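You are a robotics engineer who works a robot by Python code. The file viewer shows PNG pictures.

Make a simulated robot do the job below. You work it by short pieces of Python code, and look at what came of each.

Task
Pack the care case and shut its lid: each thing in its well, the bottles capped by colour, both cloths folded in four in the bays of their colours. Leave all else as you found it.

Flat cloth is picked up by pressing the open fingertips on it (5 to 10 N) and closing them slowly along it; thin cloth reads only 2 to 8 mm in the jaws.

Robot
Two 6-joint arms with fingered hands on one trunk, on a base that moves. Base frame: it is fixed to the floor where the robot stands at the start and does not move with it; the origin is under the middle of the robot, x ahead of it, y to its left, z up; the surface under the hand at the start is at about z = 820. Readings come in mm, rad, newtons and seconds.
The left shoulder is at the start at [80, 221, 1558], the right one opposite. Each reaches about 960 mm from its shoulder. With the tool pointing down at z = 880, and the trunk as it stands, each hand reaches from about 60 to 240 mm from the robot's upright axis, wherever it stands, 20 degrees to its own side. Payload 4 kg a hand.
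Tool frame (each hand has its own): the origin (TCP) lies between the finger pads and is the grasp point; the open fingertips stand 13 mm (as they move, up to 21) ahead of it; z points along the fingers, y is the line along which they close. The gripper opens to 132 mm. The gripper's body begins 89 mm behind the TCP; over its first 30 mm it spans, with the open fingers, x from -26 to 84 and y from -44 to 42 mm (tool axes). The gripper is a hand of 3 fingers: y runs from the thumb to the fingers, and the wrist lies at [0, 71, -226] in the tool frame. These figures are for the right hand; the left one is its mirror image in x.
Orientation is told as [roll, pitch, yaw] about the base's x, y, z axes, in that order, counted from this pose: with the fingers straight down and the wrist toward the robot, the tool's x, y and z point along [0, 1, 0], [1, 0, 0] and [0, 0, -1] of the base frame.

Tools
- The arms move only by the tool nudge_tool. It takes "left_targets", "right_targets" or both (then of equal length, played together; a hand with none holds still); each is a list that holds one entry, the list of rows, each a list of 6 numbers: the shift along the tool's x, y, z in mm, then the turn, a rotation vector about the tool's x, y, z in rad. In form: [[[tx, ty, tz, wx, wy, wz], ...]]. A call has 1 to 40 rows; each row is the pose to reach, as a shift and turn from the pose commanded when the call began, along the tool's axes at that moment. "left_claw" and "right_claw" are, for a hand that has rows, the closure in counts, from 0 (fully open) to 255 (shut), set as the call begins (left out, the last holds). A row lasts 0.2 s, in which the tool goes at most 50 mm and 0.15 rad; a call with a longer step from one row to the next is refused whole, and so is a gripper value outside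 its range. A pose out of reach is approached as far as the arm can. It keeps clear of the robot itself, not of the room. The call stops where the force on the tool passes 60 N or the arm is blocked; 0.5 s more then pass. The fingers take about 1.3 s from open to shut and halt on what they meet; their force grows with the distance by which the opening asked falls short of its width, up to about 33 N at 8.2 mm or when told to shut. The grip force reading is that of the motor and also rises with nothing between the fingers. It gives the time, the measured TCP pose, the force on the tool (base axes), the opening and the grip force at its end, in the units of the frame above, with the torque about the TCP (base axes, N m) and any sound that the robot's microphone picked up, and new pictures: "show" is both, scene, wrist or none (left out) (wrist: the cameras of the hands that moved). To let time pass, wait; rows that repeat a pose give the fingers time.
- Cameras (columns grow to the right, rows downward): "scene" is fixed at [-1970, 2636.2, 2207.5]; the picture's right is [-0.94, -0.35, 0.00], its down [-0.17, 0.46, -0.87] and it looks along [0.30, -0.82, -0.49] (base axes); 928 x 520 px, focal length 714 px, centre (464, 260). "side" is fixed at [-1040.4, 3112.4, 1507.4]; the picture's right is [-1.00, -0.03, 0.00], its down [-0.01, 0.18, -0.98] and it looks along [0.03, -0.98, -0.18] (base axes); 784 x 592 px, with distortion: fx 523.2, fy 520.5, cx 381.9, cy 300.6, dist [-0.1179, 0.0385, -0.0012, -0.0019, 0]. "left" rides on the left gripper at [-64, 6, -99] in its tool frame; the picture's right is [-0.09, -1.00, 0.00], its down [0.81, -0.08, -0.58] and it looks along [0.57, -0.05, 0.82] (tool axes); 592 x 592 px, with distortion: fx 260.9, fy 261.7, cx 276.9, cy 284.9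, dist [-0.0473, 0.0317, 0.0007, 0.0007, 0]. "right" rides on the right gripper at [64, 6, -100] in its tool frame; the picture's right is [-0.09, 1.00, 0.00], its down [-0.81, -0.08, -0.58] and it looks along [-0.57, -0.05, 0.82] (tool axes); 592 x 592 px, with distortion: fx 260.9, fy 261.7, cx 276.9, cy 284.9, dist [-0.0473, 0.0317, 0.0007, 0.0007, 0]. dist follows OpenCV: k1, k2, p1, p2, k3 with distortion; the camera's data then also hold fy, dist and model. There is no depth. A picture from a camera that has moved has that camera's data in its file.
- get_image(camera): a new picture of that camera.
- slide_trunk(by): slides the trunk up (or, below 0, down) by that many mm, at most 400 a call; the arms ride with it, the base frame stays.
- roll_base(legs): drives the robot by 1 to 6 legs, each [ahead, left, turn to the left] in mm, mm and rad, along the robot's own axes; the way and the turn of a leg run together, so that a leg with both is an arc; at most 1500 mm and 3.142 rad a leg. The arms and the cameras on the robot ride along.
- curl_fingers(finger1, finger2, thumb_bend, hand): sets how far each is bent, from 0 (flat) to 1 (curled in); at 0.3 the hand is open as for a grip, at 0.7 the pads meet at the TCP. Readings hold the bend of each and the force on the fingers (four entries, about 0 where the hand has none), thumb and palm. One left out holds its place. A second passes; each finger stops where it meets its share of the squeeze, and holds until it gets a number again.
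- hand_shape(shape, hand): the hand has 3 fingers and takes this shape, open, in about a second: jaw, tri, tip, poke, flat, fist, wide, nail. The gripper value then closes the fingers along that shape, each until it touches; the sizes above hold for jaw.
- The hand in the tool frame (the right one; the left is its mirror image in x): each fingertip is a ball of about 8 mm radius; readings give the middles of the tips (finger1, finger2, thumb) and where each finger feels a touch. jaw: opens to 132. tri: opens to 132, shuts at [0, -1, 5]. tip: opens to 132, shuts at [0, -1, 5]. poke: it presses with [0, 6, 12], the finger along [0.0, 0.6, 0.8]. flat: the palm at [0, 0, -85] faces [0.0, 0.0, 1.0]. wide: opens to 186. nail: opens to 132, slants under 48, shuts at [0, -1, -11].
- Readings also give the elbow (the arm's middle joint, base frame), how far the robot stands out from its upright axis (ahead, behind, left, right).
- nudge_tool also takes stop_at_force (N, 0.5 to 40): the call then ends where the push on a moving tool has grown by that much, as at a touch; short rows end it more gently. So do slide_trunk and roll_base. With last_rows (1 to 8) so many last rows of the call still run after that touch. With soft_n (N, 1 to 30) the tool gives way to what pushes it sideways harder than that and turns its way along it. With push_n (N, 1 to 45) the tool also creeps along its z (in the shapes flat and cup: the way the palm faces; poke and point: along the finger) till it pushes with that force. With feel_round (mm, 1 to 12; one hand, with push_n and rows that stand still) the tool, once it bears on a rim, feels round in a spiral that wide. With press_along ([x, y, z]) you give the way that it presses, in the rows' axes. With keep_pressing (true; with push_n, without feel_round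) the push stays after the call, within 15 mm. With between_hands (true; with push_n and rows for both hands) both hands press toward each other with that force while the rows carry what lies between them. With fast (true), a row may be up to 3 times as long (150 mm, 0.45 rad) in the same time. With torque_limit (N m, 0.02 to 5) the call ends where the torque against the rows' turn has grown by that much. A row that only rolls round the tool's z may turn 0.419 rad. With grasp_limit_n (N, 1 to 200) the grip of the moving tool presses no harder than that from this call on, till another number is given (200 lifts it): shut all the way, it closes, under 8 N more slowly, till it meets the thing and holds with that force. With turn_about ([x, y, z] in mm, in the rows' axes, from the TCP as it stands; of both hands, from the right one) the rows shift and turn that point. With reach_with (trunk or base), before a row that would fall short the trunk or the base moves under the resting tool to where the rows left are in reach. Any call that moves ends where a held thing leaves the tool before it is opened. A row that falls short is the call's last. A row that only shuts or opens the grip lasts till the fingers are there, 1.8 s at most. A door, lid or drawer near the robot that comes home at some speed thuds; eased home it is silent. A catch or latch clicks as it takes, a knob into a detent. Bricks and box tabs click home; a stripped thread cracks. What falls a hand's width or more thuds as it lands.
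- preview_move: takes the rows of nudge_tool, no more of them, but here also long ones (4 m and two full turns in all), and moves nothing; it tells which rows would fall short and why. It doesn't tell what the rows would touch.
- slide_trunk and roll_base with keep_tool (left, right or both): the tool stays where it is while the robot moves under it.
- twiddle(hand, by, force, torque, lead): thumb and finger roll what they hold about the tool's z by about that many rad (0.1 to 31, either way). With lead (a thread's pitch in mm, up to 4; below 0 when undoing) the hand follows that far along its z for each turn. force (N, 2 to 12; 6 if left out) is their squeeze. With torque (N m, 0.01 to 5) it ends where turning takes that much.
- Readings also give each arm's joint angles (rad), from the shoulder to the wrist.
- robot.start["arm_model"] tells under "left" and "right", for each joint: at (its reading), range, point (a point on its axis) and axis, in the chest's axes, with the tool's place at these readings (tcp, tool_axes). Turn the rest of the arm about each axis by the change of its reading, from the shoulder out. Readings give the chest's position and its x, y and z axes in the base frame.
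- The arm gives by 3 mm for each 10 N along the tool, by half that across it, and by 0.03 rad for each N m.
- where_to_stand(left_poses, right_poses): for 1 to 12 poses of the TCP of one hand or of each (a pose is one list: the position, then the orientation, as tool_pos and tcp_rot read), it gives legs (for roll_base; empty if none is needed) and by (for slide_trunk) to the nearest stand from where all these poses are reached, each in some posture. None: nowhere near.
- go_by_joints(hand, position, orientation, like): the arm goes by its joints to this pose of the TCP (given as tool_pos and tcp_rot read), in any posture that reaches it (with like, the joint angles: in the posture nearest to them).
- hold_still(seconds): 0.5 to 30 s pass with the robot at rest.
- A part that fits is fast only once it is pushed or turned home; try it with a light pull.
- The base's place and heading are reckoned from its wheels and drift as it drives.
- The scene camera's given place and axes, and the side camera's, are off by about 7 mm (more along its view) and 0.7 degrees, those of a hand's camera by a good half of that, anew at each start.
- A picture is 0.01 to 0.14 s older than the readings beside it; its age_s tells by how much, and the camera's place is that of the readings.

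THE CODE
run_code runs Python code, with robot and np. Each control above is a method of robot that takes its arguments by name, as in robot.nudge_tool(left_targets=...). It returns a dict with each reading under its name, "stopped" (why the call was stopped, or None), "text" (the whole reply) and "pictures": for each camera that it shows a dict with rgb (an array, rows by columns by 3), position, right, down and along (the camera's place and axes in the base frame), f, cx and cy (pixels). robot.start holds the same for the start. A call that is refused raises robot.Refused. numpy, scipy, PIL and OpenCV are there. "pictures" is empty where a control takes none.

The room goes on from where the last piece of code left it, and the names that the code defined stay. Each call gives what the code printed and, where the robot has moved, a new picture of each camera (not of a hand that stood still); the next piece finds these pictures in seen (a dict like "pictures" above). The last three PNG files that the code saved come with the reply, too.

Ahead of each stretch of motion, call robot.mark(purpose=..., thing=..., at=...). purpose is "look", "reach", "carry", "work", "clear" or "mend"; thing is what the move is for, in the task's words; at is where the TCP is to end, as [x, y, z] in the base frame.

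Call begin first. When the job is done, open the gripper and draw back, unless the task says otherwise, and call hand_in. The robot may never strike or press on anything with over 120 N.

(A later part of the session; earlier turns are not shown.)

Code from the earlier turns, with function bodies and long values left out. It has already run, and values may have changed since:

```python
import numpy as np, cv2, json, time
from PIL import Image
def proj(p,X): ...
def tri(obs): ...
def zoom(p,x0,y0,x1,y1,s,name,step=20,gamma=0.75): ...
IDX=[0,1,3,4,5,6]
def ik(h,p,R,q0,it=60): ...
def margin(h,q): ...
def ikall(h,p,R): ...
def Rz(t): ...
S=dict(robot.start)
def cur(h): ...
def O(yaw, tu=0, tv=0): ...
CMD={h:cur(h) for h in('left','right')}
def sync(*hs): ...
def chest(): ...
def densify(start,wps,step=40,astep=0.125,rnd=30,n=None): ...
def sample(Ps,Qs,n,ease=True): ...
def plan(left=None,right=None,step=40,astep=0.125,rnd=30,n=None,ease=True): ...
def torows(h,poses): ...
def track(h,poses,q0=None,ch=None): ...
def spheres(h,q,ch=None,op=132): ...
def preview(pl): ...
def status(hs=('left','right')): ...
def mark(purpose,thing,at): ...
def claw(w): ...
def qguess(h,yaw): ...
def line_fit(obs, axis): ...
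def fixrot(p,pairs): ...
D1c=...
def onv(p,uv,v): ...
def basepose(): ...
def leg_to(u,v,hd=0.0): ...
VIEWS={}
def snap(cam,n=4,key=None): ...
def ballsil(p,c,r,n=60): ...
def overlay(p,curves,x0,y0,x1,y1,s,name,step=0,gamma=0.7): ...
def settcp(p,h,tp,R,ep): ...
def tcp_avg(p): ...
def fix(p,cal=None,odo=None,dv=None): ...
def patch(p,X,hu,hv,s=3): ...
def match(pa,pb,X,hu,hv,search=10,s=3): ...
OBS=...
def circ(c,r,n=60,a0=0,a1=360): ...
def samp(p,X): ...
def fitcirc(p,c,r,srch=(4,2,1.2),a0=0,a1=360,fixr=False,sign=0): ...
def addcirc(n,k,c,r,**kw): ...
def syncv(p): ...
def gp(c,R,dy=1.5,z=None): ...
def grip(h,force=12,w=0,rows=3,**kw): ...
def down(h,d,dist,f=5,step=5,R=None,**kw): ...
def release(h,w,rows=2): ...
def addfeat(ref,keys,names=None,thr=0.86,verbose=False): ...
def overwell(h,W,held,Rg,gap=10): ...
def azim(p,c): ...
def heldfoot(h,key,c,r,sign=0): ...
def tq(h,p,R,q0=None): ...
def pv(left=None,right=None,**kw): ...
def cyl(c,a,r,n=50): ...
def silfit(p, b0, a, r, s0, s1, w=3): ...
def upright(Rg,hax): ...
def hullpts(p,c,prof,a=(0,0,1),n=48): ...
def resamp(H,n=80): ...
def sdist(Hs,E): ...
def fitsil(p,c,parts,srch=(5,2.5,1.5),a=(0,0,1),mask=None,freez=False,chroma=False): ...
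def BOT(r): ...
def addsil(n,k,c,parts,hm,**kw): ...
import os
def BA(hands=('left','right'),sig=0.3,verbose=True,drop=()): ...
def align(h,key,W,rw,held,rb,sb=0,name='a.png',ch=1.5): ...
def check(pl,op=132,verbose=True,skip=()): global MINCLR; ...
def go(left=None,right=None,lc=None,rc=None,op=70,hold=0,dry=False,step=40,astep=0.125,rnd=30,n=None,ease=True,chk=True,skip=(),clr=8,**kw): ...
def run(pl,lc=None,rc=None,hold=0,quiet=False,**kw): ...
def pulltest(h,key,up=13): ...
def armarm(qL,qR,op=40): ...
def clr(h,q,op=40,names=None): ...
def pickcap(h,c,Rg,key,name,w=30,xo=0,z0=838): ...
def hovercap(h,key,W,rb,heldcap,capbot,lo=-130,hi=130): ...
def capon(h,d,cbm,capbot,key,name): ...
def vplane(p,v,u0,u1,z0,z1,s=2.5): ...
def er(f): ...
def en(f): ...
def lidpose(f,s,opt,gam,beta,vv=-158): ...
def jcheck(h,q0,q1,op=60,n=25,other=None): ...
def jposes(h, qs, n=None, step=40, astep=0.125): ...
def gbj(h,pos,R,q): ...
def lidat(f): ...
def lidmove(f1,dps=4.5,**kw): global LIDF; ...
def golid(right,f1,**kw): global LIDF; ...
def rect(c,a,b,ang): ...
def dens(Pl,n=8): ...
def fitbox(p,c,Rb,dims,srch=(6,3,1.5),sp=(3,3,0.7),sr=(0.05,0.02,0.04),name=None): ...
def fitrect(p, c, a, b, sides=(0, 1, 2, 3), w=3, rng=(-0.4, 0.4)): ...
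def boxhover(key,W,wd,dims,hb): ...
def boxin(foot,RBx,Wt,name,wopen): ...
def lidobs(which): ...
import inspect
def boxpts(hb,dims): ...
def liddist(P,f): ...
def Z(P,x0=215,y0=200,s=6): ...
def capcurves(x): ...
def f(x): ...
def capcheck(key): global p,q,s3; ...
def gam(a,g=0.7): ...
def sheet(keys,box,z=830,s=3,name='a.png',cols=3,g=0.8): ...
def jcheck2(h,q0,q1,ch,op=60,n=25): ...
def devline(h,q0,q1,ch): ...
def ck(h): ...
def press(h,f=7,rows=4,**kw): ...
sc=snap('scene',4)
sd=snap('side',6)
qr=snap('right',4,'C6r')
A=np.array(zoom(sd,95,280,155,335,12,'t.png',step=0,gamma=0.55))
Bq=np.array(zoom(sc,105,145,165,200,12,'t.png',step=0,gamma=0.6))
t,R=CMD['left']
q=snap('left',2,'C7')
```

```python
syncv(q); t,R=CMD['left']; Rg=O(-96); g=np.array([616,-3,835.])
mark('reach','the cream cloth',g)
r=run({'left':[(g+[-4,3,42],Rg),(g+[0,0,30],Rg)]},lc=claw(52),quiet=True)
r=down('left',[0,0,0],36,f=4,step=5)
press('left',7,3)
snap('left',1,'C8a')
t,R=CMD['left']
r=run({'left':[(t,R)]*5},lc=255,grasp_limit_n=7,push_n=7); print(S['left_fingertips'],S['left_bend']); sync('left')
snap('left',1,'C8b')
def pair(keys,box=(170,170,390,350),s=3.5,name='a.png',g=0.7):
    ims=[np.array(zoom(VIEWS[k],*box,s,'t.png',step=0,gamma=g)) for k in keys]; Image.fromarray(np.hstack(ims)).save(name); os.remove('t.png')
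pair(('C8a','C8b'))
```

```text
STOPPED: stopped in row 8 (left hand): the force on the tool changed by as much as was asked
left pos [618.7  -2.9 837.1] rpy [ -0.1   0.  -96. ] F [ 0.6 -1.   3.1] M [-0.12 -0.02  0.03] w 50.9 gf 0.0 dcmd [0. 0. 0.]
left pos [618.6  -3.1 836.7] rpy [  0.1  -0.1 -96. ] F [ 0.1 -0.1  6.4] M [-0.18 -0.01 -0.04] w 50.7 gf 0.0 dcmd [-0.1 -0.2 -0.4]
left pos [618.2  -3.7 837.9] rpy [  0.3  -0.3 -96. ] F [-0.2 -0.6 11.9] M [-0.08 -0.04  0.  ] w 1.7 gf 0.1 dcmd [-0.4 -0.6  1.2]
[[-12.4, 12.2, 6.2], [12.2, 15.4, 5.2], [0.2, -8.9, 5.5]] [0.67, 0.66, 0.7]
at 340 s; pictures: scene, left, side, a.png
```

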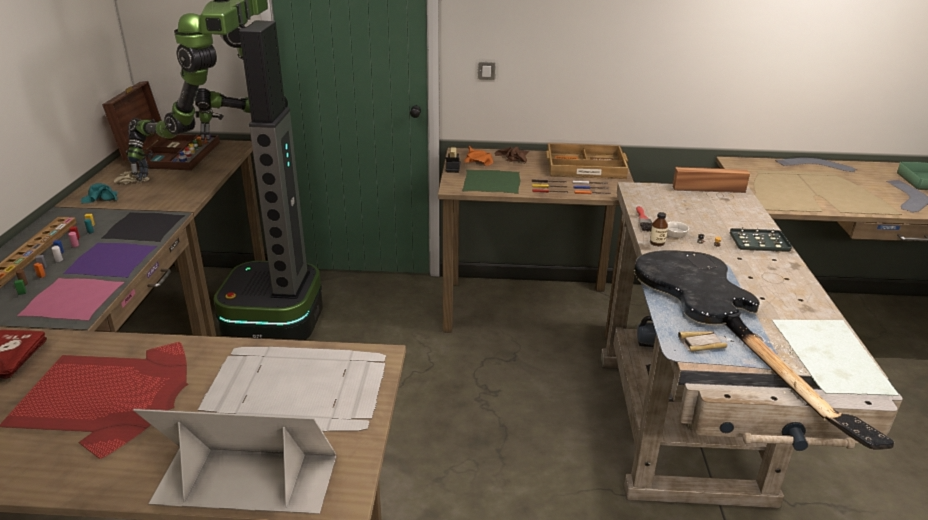

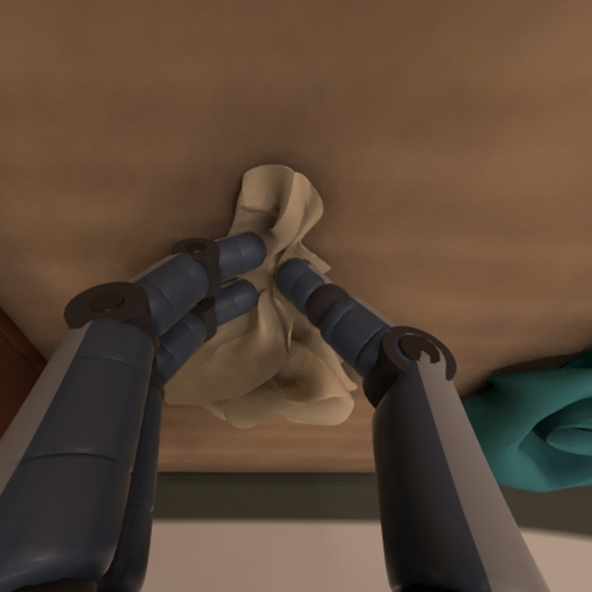

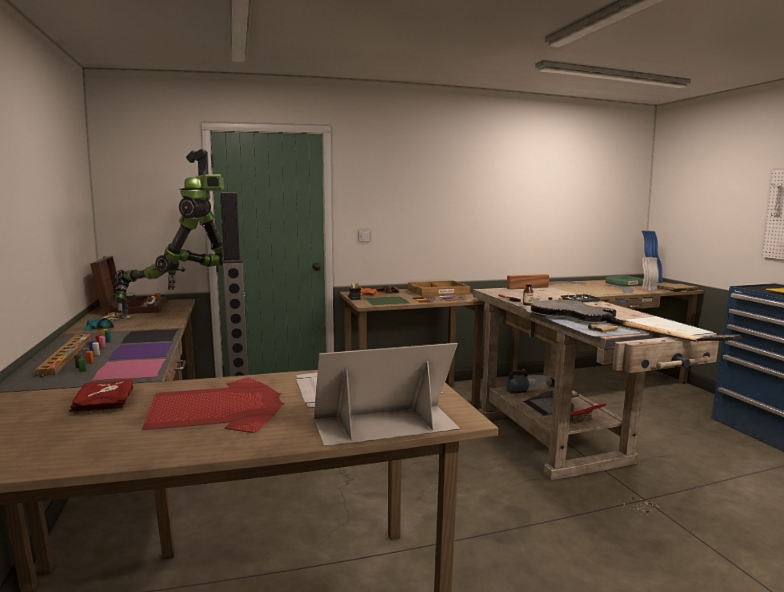

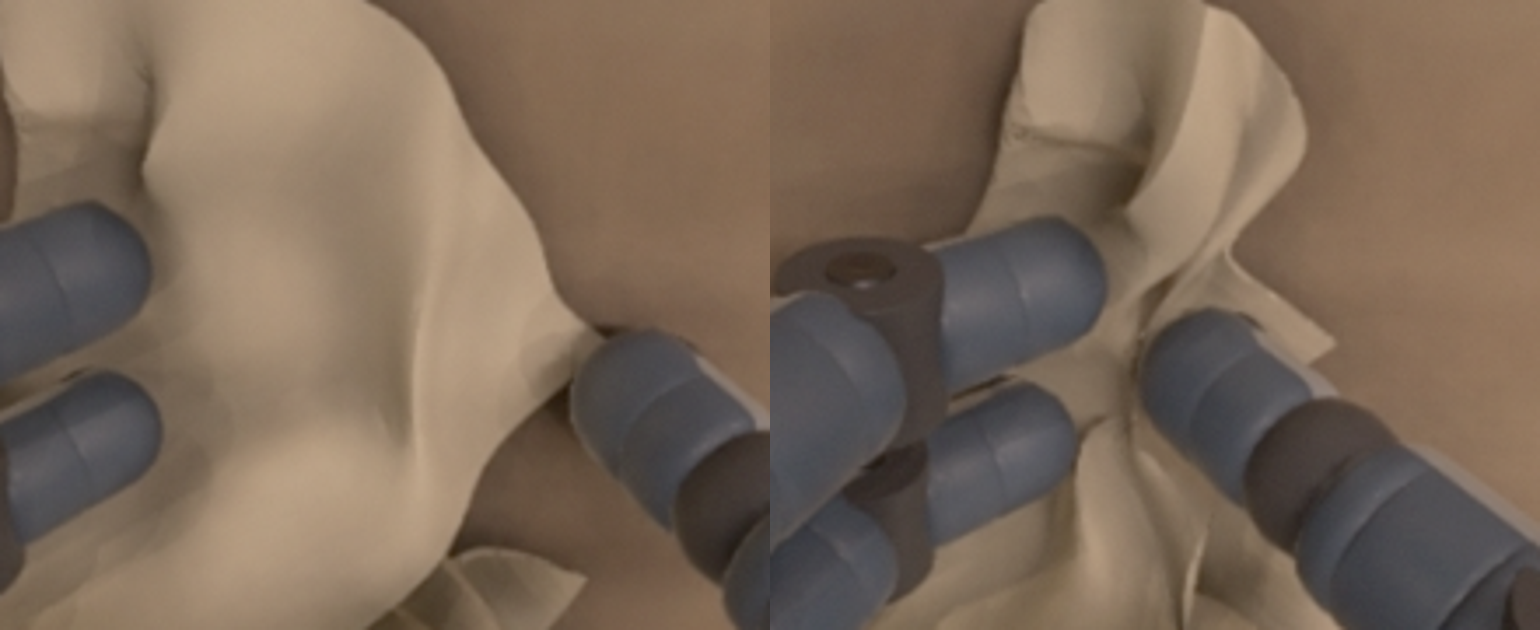

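```python
r=robot.get_image(camera='left'); print({k:r[k] for k in r if k.startswith('left_')})
snap('left',2,'C8c'); pair(('C8b','C8c'),(220,200,340,330),6)
```

```text
{}
at 341 s; pictures: a.png
```

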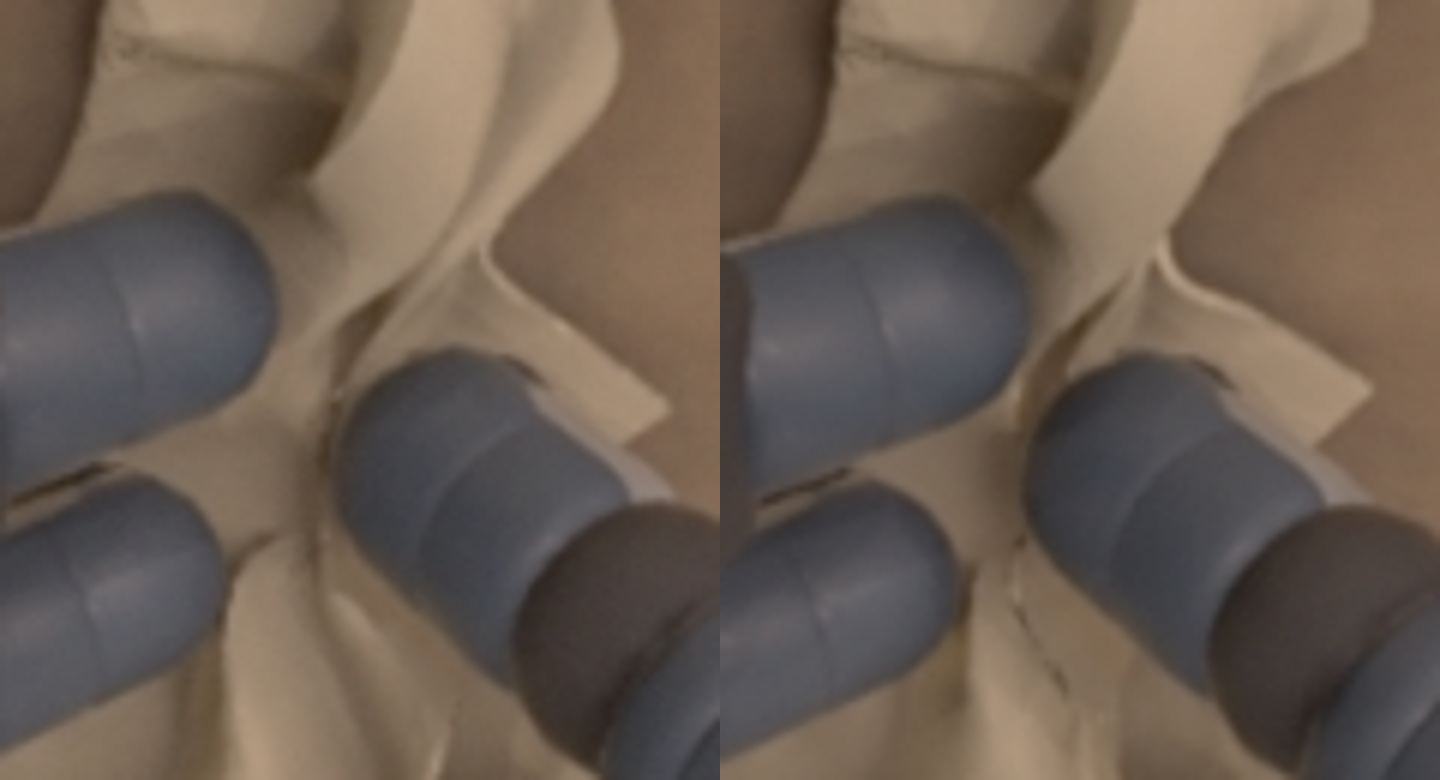

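```python
t,R=CMD['left']; mark('carry','the cream cloth',t+[-25,20,70])
r=run({'left':[(t+d,R) for d in([0,0,4],[0,0,12],[-3,2,26],[-10,8,44],[-19,15,60],[-25,20,70])]})
print(S['left_fingertips'],S['left_bend'])
q=snap('left',1,'C9'); _=zoom(q,130,140,400,400,4,'a.png',step=0,gamma=0.8)
```

```text
left pos [591.4  17.1 903.7] rpy [  0.1  -0.1 -96. ] F [-0.6 -0.3 -0.2] M [ 0.02 -0.02 -0.02] w 0.0 gf 6.2 dcmd [-1.9  0.8 -4.2]
[[-11.7, 9.2, 4.2], [11.6, 9.8, 3.5], [0.0, -3.1, 3.0]] [0.69, 0.69, 0.7]
at 343 s; pictures: scene, left, side, a.png
```

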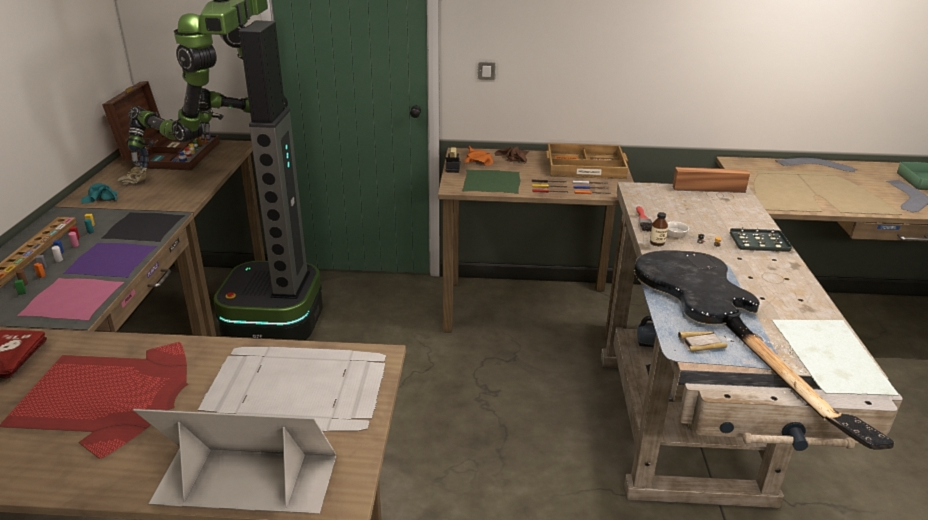

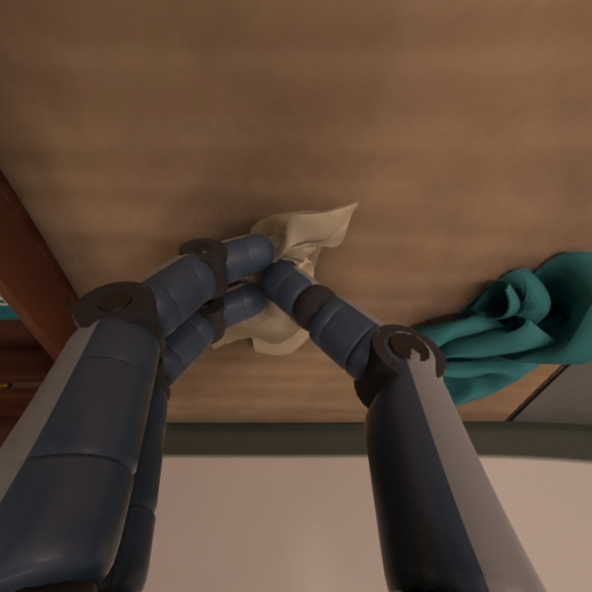

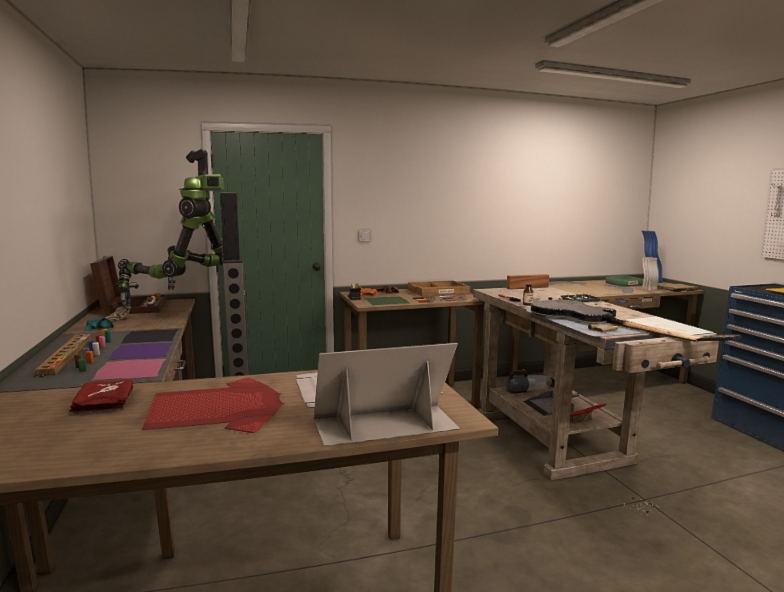

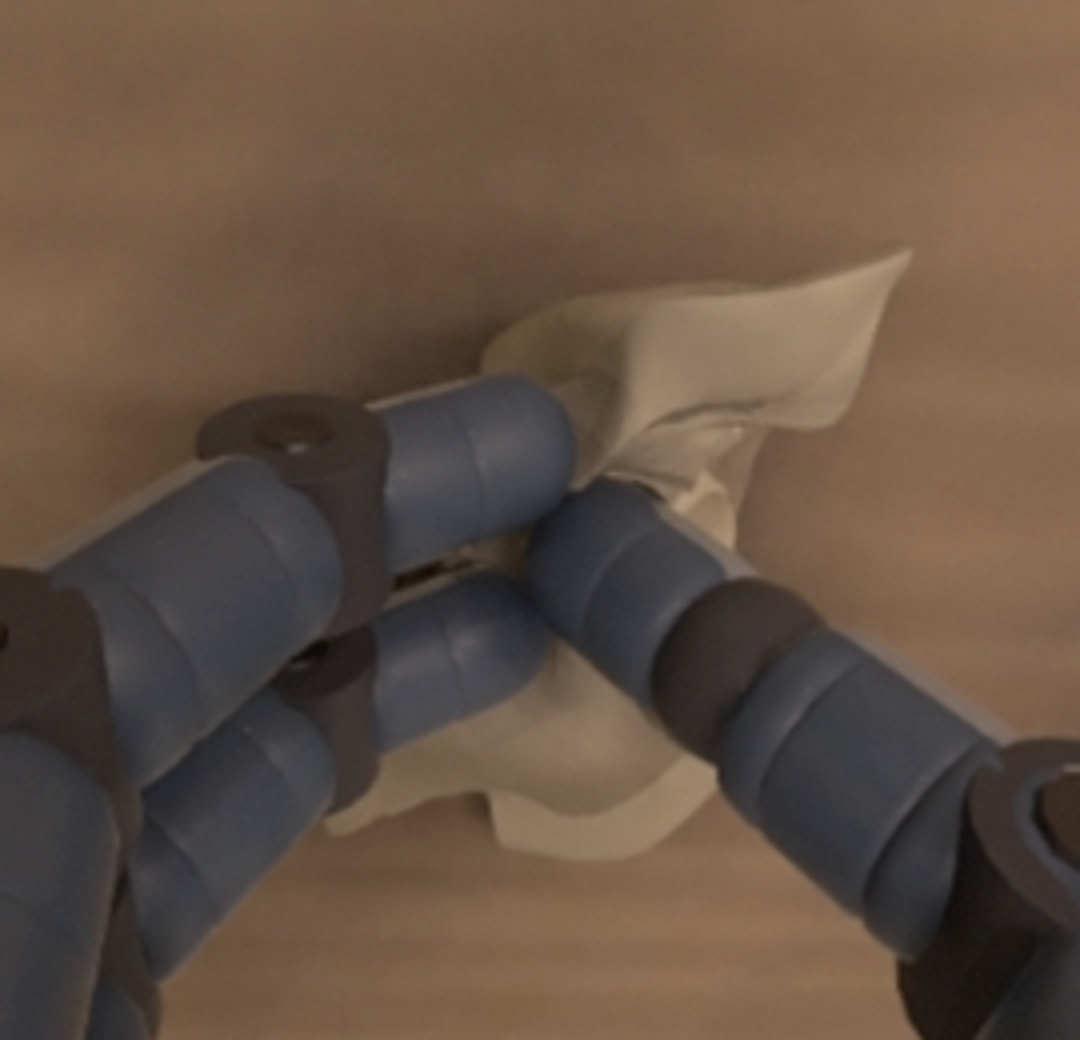

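```python
OBS.pop('cloth1',None)
OBS['bottles']=([460,-545,850],[512,-175,900])
def ev(h,pos,R,q0=None,ch=None,op=40):
    ch=ch or chest(); q,e=ik(h,ch[1].T@(np.array(pos,float)-ch[0]),ch[1].T@R,S[h+'_joint angles'] if q0 is None else q0,100)
    w={on:round(min(np.linalg.norm(np.maximum(np.maximum(np.array(lo)-c,c-np.array(hi)),0))-r for _,c,r in spheres(h,q,ch,op=op))) for on,(lo,hi) in OBS.items()}
    return q,e,round(margin(h,q),2),{k:v for k,v in w.items() if v<40}
for z in(1130,1220):
  for yaw in(-100,-130,-150):
    for tu in(0,20,40):
        q,e,m,w=ev('left',[520,90,z],O(yaw,tu)); print('L',z,yaw,tu,round(e,3),m,q[IDX].round(2),w)
for yaw in(130,150,170):
  for tu,tv in((0,55),(20,55),(20,75),(35,45)):
        q,e,m,w=ev('right',[470,-110,980],O(yaw,tu,tv)); print('R',yaw,tu,tv,round(e,3),m,q[IDX].round(2),w)
```

```text
L 1130 -100 0 0.438 0.0 [-0.48  0.31  2.12 -1.05 -2.01 -2.06] {}
L 1130 -100 20 0.154 0.0 [-0.57  0.11  2.31 -1.04 -2.01 -1.76] {}
L 1130 -100 40 0.0 0.12 [-0.69 -0.11  2.39 -1.12 -1.88 -1.39] {}
L 1130 -130 0 0.099 0.0 [-0.46  0.21  2.23 -0.8  -2.01 -2.34] {}
L 1130 -130 20 0.0 0.18 [-0.58 -0.    2.39 -0.91 -1.81 -2.09] {}
L 1130 -130 40 0.0 0.14 [-0.71 -0.23  2.43 -1.12 -1.52 -1.71] {}
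L 1130 -150 0 0.0 0.06 [-0.43  0.16  2.3  -0.6  -1.94 -2.55] {}
L 1130 -150 20 0.0 0.12 [-0.55 -0.07  2.44 -0.75 -1.61 -2.34] {}
L 1130 -150 40 0.0 0.11 [-0.68 -0.31  2.46 -1.05 -1.26 -1.96] {}
L 1220 -100 0 0.576 0.0 [-0.5   0.53  2.16 -1.33 -2.01 -2.42] {}
L 1220 -100 20 0.322 0.0 [-0.58  0.34  2.38 -1.25 -2.01 -2.1 ] {}
L 1220 -100 40 0.005 0.0 [-0.69  0.1   2.51 -1.24 -2.01 -1.72] {}
L 1220 -130 0 0.34 0.0 [-0.47  0.44  2.3  -0.97 -2.01 -2.61] {}
L 1220 -130 20 0.0 0.01 [-0.57  0.23  2.48 -1.   -2.   -2.37] {}
L 1220 -130 40 0.011 0.0 [-0.71 -0.03  2.57 -1.13 -1.67 -2.03] {}
L 1220 -150 0 0.225 0.0 [-0.44  0.39  2.37 -0.7  -2.01 -2.76] {}
L 1220 -150 20 0.0 0.02 [-0.55  0.17  2.55 -0.79 -1.85 -2.59] {}
L 1220 -150 40 0.084 0.0 [-0.68 -0.11  2.57 -0.99 -1.45 -2.27] {}
R 130 0 55 0.0 0.48 [ 0.07 -0.27  2.09  0.39 -1.41 -2.12] {}
R 130 20 55 0.0 0.43 [ 0.09 -0.44  2.13  0.51 -0.99 -2.35] {}
R 130 20 75 0.0 0.35 [ 0.29 -0.34  1.9   1.   -1.13 -2.65] {}
R 130 35 45 0.0 0.39 [-0.07 -0.57  2.18  0.26 -0.57 -2.24] {}
R 150 0 55 0.0 0.48 [ 0.12 -0.32  2.08  0.57 -1.21 -2.49] {}
R 150 20 55 0.0 0.13 [ 0.15 -0.46  2.09  0.82 -0.86 -2.87] {}
R 150 20 75 0.116 0.0 [ 0.32 -0.35  1.84  1.28 -1.07 -3.  ] {'bottles': 27}
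R 150 35 45 0.079 0.0 [ 0.01 -0.58  2.13  0.85 -0.45 -3.  ] {}
R 170 0 55 0.0 0.06 [ 0.18 -0.34  2.04  0.84 -1.11 -2.94] {}
R 170 20 55 0.451 0.0 [ 0.23 -0.43  2.02  1.19 -0.91 -3.  ] {}
R 170 20 75 0.589 0.0 [ 0.36 -0.3   1.72  1.55 -1.15 -3.  ] {'bottles': 30}
R 170 35 45 0.877 0.0 [ 0.24 -0.52  2.06  1.38 -0.73 -3.  ] {}
at 343 s; pictures: none, as the robot has not moved
```

```python
mark('carry','the cream cloth',[570,70,1215])
t,R=CMD['left']
r=go(left=[([575,50,1040],O(-115,10)),([570,70,1215],O(-138,22))],right=[([420,-190,1000],O(125,8,25)),([490,-140,1000],O(148,12,55))],rc=claw(90),op=60,step=28)
print(S['left_fingertips'])
snap('left',1,'C10l'); snap('right',1,'C10r'); sd=snap('side',2); sc=snap('scene',2)
A=np.array(zoom(sd,85,220,175,335,8,'t.png',step=0,gamma=0.55)); Bq=np.array(zoom(sc,90,85,180,200,8,'t.png',step=0,gamma=0.6))
Image.fromarray(np.hstack([A,Bq])).save('a.png'); os.remove('t.png')
```

```text
left 14 rows; ikerr 0.000 margin 0.08 dq 0.12 qend [-0.55  0.27  2.36 -0.89 -1.84 -2.37] {}
right 14 rows; ikerr 0.000 margin 0.13 dq 0.13 qend [ 0.24 -0.33  2.11  0.7  -1.13 -2.68] {}
left pos [ 570.1   70.6 1211.3] rpy [  14.8   16.3 -135.7] F [-0.2 -0.3 -0.2] M [ 0.03 -0.04  0.01] w 0.0 gf 7.1 dcmd [ 0.1  0.6 -3.7]
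right pos [ 490.8 -143.2  998.8] rpy [-54.7 -14.6 161.7] F [-0.6  1.   0.4] M [-0.   -0.01 -0.01] w 88.9 gf 0.0 dcmd [ 0.8 -3.2 -1.2]
[[-11.7, 9.2, 4.2], [11.6, 9.8, 3.5], [0.0, -3.1, 3.0]]
at 347 s; pictures: scene, right, left, side, a.png
```

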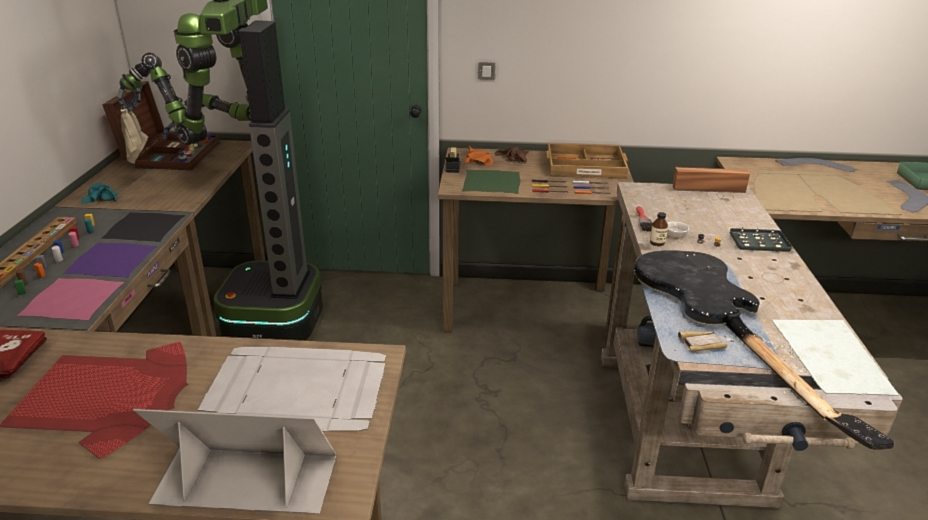

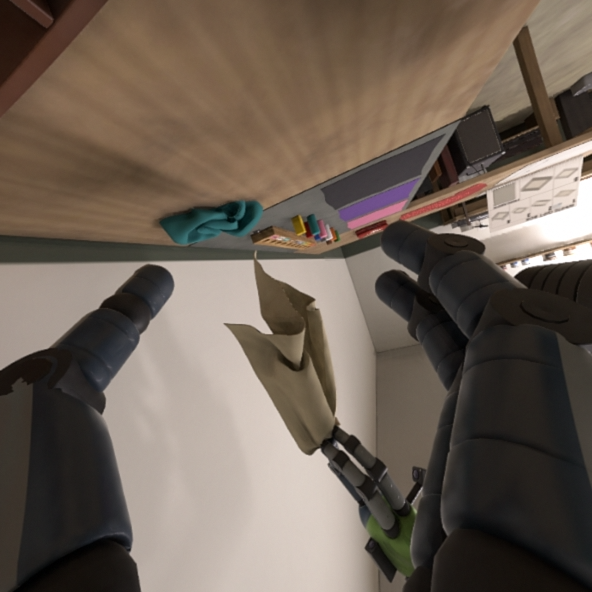

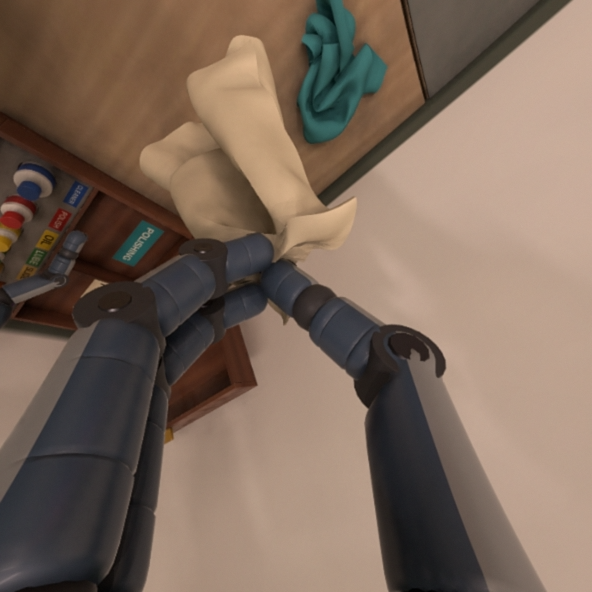

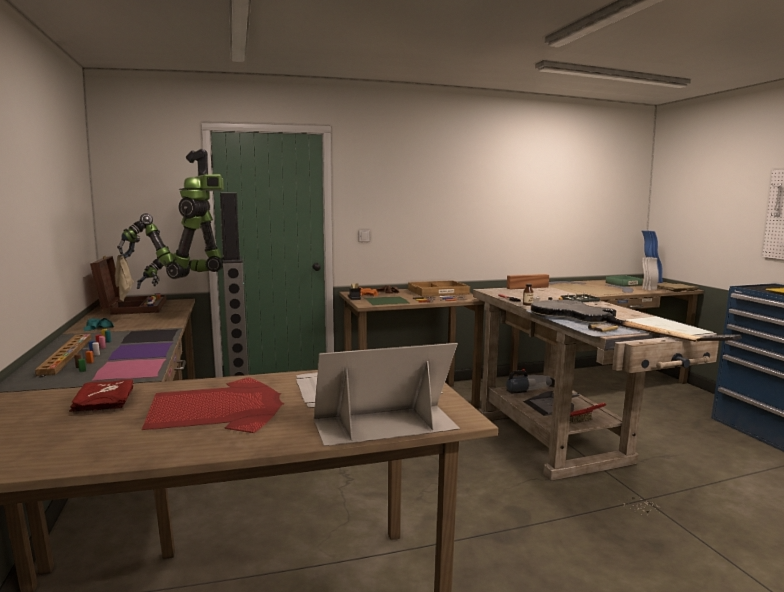

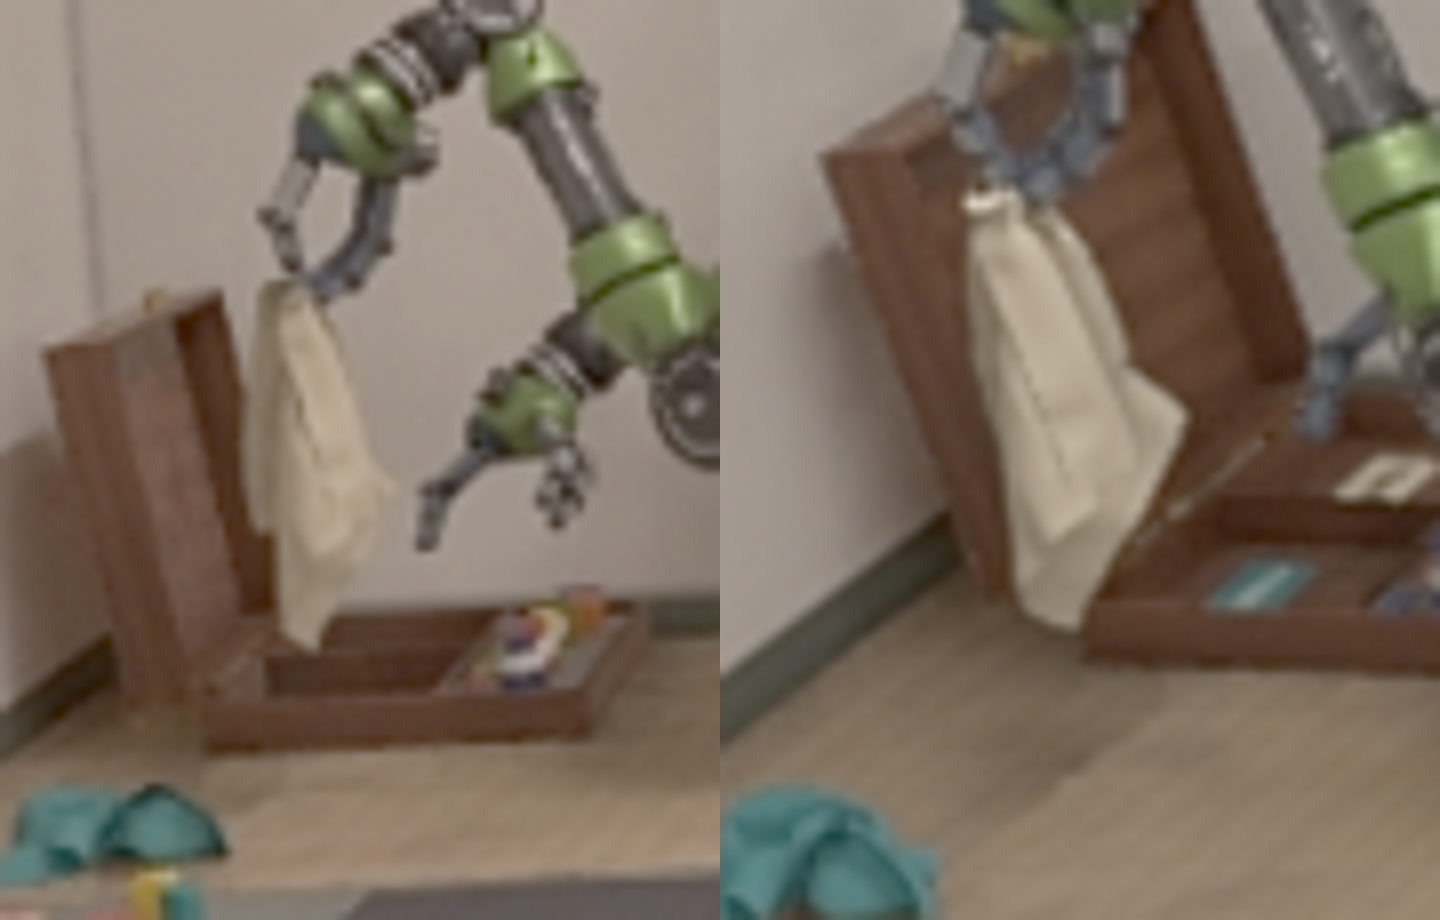

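```python
def virt(p,target,fov=60,n=900,name=None,g=0.6,up=(0,0,1)):
    # upright pinhole re-projection of picture p looking at target
    a=np.array(target,float)-p['position']; a/=np.linalg.norm(a); r_=np.cross(a,up); r_/=np.linalg.norm(r_); d=np.cross(a,r_)
    f=n/2/np.tan(np.radians(fov/2)); yy,xx=np.mgrid[:n,:n]
    D_=a+((xx-n/2)/f)[...,None]*r_+((yy-n/2)/f)[...,None]*d
    uv=proj(p,p['position']+300*D_.reshape(-1,3)).reshape(n,n,2).astype(np.float32)
    q=dict(position=p['position'],right=r_,down=d,along=a,f=f,fy=f,cx=n/2,cy=n/2,rgb=cv2.remap(p['rgb'],uv[...,0],uv[...,1],cv2.INTER_CUBIC))
    if name: zoom(q,0,0,n,n,1,name,step=50,gamma=g)
    return q
snap('right',4,'C10r'); pr=fix(VIEWS['C10r']); vr=virt(pr,[585,70,1060],60,900,'a.png')
sd=snap('side',4,'C10s'); _=zoom(sd,105,245,145,310,16,'b.png',step=5,gamma=0.55)
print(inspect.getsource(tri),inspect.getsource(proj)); print(D1c['position'],D1c['along'],sd['along'])
```

```text
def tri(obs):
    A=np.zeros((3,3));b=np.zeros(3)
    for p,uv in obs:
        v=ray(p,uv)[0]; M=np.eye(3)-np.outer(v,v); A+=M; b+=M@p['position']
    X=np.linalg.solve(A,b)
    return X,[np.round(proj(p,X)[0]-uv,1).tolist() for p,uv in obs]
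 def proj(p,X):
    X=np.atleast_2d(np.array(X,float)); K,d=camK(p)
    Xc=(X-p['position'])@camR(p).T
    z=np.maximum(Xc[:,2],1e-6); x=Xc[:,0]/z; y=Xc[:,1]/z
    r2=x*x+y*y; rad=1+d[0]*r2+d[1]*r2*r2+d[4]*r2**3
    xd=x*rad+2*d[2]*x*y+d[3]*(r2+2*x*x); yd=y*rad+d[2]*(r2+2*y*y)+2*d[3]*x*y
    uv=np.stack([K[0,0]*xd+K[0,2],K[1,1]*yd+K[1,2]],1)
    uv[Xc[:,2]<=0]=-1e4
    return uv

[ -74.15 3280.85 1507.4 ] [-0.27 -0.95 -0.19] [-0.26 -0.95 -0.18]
at 349 s; pictures: a.png, b.png
```

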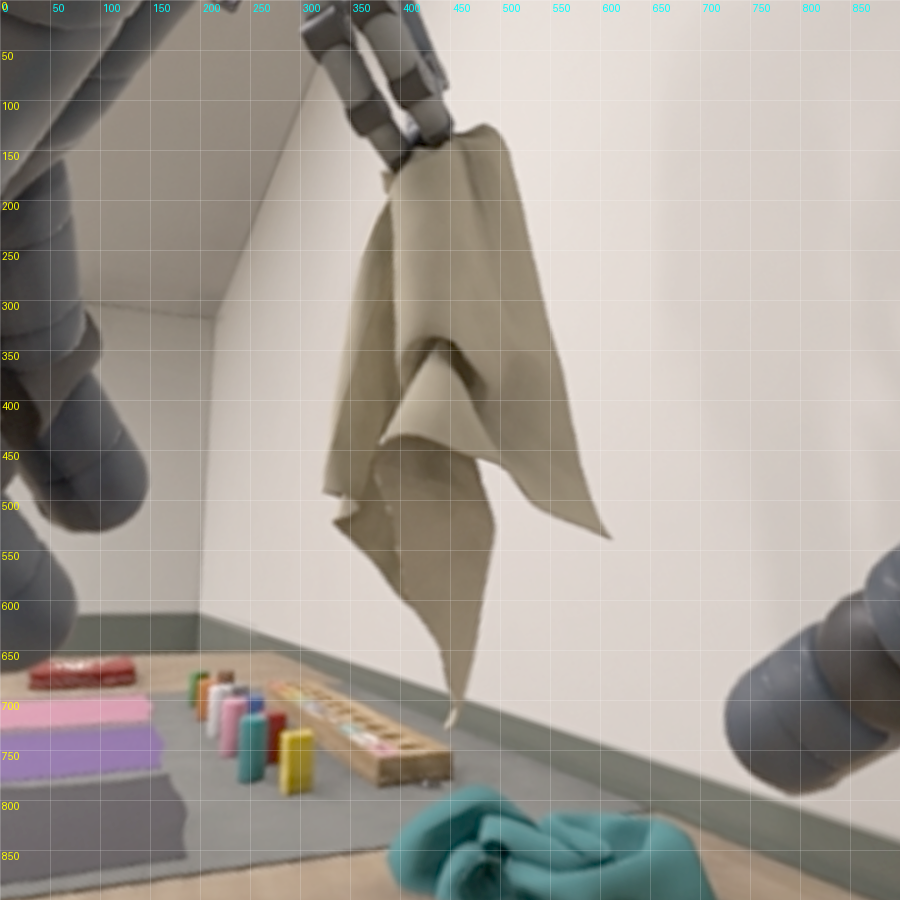

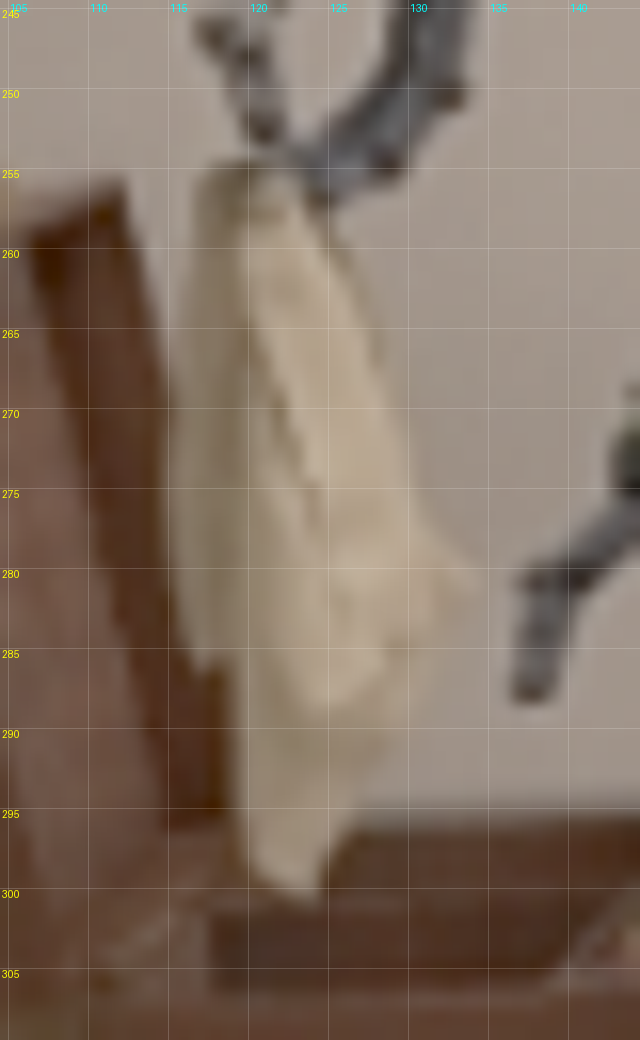

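```python
snap('left',2,'C10l'); pL=fix(VIEWS['C10l']); _=zoom(pL,250,290,320,345,10,'a.png',step=5,gamma=0.6)
sdc=dict(D1c); sdc['rgb']=sd['rgb']
print('left TCP in side',proj(sdc,pL['tcpc'][0]+pL['tcpc'][1]@[0,3,12]))
print(tri([(vr,(612,540)),(pL,(285,323.5))]))
print(tri([(vr,(612,540)),(sdc,(116.7,286.5))]))
print(tri([(vr,(446,729)),(sdc,(124,301))]))
```

```text
left TCP in side [[122.14 257.03]]
(array([ 673.88,   16.05, 1084.12]), [[77.4, -151.0], [-16.1, -67.9]])
(array([ 628.77,   11.8 , 1019.28]), [[0.2, -2.0], [0.0, 0.1]])
(array([583.32,  70.51, 941.52]), [[-0.2, 0.3], [-0.0, -0.0]])
at 349 s; pictures: a.png
```

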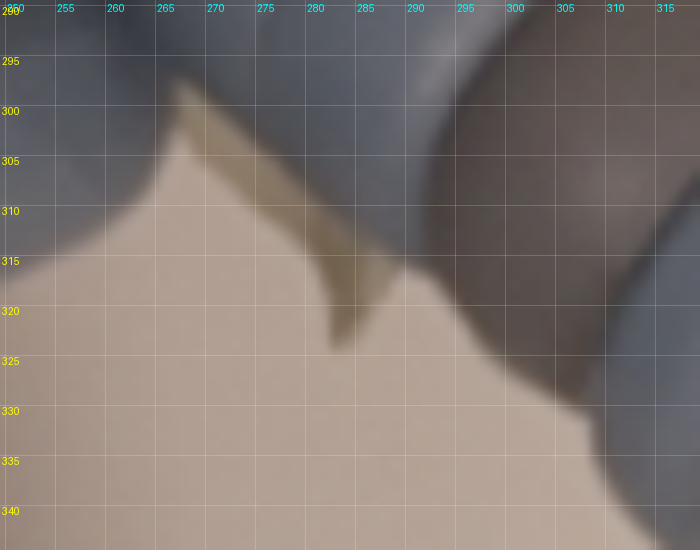

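```python
def frame(zv,yv):
    z=np.array(zv,float); z/=np.linalg.norm(z); y=np.array(yv,float); y-=z*(y@z); y/=np.linalg.norm(y); return np.c_[np.cross(y,z),y,z]
def Hf(az,el,side=1):
    # fingers point along azimuth az (deg), el below horizontal; side=1: tool x downward, -1: upward
    a=np.radians(az); e=np.radians(el); d=np.array([np.cos(a),np.sin(a),0])
    return frame(d*np.cos(e)-[0,0,np.sin(e)],side*np.cross(d,[0,0,-1.]))
out=[]; ch=chest()
for pos in([480,0,1140],[480,60,1140],[520,0,1150],[520,60,1150],[450,30,1130],[520,-40,1150]):
  for yaw in(-165,-180,-195):
    for tu,tv in((10,0),(0,0),(10,-20),(10,20),(-10,0),(-10,-20)):
        ql,e=ik('left',ch[1].T@(np.array(pos)-ch[0]),ch[1].T@O(yaw,tu,tv),S['left_joint angles'],40)
        ml=margin('left',ql)
        if e>0.01 or ml<0.06: continue
        out.append((pos,yaw,tu,tv,round(ml,2),ql))
best={}
for o in out:
    k=(tuple(o[0]),o[1])
    if k not in best or o[4]>best[k][4]: best[k]=o
for k,o in best.items():
    D_=np.radians(o[1]+138); Bp=np.array(o[0])+Rz(D_)@[56,-60,0]+[0,0,-192]; az0=180+o[1]+138; res=[]
    for mis in(0,-15,-30):
        for el in(15,35):
            qr,e,m,w=ev('right',Bp,Hf(az0+mis,el),ch=ch)
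            if e<0.01 and m>0.05: res.append((mis,el,m,w,round(armarm(o[5],qr,op=50))))
    print(o[:5],Bp.round(0),res[:2])
```

```text
([480, 0, 1140], -165, 10, 0, np.float64(0.18)) [503. -79. 948.] []
([480, 0, 1140], -180, 10, 20, np.float64(0.15)) [481. -82. 948.] []
([480, 0, 1140], -195, -10, -20, np.float64(0.19)) [460. -80. 948.] []
([480, 60, 1140], -165, 10, 20, np.float64(0.18)) [503. -19. 948.] []
([480, 60, 1140], -180, 0, 0, np.float64(0.11)) [481. -22. 948.] []
([480, 60, 1140], -195, -10, -20, np.float64(0.13)) [460. -20. 948.] []
([520, 0, 1150], -165, 10, 0, np.float64(0.22)) [543. -79. 958.] []
([520, 0, 1150], -180, 10, 0, np.float64(0.22)) [521. -82. 958.] []
([520, 0, 1150], -195, -10, -20, np.float64(0.2)) [500. -80. 958.] []
([520, 60, 1150], -165, 10, 20, np.float64(0.21)) [543. -19. 958.] []
([520, 60, 1150], -180, 10, 0, np.float64(0.12)) [521. -22. 958.] []
([520, 60, 1150], -195, -10, -20, np.float64(0.12)) [500. -20. 958.] []
([450, 30, 1130], -165, 10, 20, np.float64(0.12)) [473. -49. 938.] []
([450, 30, 1130], -180, 10, 20, np.float64(0.16)) [451. -52. 938.] []
([450, 30, 1130], -195, -10, -20, np.float64(0.1)) [430. -50. 938.] []
([520, -40, 1150], -165, 10, 0, np.float64(0.2)) [ 543. -119.  958.] []
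([520, -40, 1150], -180, 10, 0, np.float64(0.29)) [ 521. -122.  958.] []
([520, -40, 1150], -195, -10, -20, np.float64(0.23)) [ 500. -120.  958.] []
at 349 s; pictures: none, as the robot has not moved
```

```python
for side in(1,-1):
  for az in(60,75,90,105,120,135,150):
    line=[]
    for el in(10,30,50):
        sols=[s for s in ikall('right',ch[1].T@(np.array([510,-80,965.])-ch[0]),ch[1].T@Hf(az,el,side)) if s[5]<0]
        line.append([(round(margin('right',s),2),s[[4,5,6]].round(1).tolist()) for s in sols])
    print(side,az,line)
```

```text
1 60 [[(np.float64(0.36), [1.9, -0.3, 2.6])], [(np.float64(0.56), [0.3, -0.4, -2.3])], [(np.float64(0.44), [-0.2, -0.8, -2.0])]]
1 75 [[(np.float64(0.13), [1.6, -0.7, 2.9])], [(np.float64(0.05), [0.9, -0.7, -3.0])], [(np.float64(0.47), [0.3, -0.8, -2.5])]]
1 90 [[(np.float64(0.1), [1.5, -1.1, 2.9])], [], [(np.float64(0.07), [0.6, -1.0, -2.9])]]
1 105 [[(np.float64(0.12), [1.5, -1.3, 2.9])], [(np.float64(0.02), [1.1, -1.2, 3.0])], []]
1 120 [[(np.float64(0.18), [1.4, -1.5, 2.8])], [(np.float64(0.13), [1.2, -1.5, 2.9])], [(np.float64(0.1), [0.9, -1.4, 2.9])]]
1 135 [[(np.float64(0.27), [1.4, -1.7, 2.7])], [(np.float64(0.25), [1.2, -1.6, 2.8])], [(np.float64(0.26), [0.9, -1.6, 2.7])]]
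1 150 [[(np.float64(0.16), [1.3, -1.8, 2.6])], [(np.float64(0.21), [1.2, -1.8, 2.6])], [(np.float64(0.28), [1.0, -1.7, 2.6])]]
-1 60 [[(np.float64(0.08), [1.4, -1.9, -0.1])], [(np.float64(0.08), [1.2, -1.9, 0.2])], []]
-1 75 [[], [], []]
-1 90 [[], [], []]
-1 105 [[], [], []]
-1 120 [[], [], []]
-1 135 [[], [], []]
-1 150 [[], [], []]
at 349 s; pictures: none, as the robot has not moved
```

```python
mark('reach','the cream cloth',[500,-30,975])
r=go(left=[([530,40,1170],O(-192,-6,-16))],right=[([455,-150,1020],Hf(72,42))],rc=claw(50),op=50,step=25,astep=0.09)
print(S['left_fingertips'])
robot.hold_still(seconds=0.8)
snap('right',3,'C11r'); pr=fix(VIEWS['C11r']); vr=virt(pr,[520,20,1020],70,900,'a.png')
sd=snap('side',3,'C11s'); _=zoom(sd,110,250,155,315,15,'b.png',step=5,gamma=0.55)
sc=snap('scene',3,'C11c'); _=zoom(sc,115,105,170,185,12,'c.png',step=5,gamma=0.6)
```

```text
left 14 rows; ikerr 0.000 margin 0.13 dq 0.09 qend [-0.24  0.24  2.33  0.21 -1.88 -2.85] {}
right 14 rows; ikerr 0.000 margin 0.13 dq 0.02 qend [ 0.23 -0.51  2.3   0.67 -0.98 -2.88] {}
NOT RUN: right hand would fall short: row 12, 13, 14 (row 12: the arm would meet the robot's body; short by 4.0 mm and 0.035 rad; the last pose is in reach with the trunk moved by -100.0 mm; with reach_with the robot looks for a place from which the rows are in reach)
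left 
[[-11.7, 9.2, 4.2], [11.6, 9.8, 3.5], [0.0, -3.1, 3.0]]
at 350 s; pictures: scene, side, a.png, b.png, c.png
```

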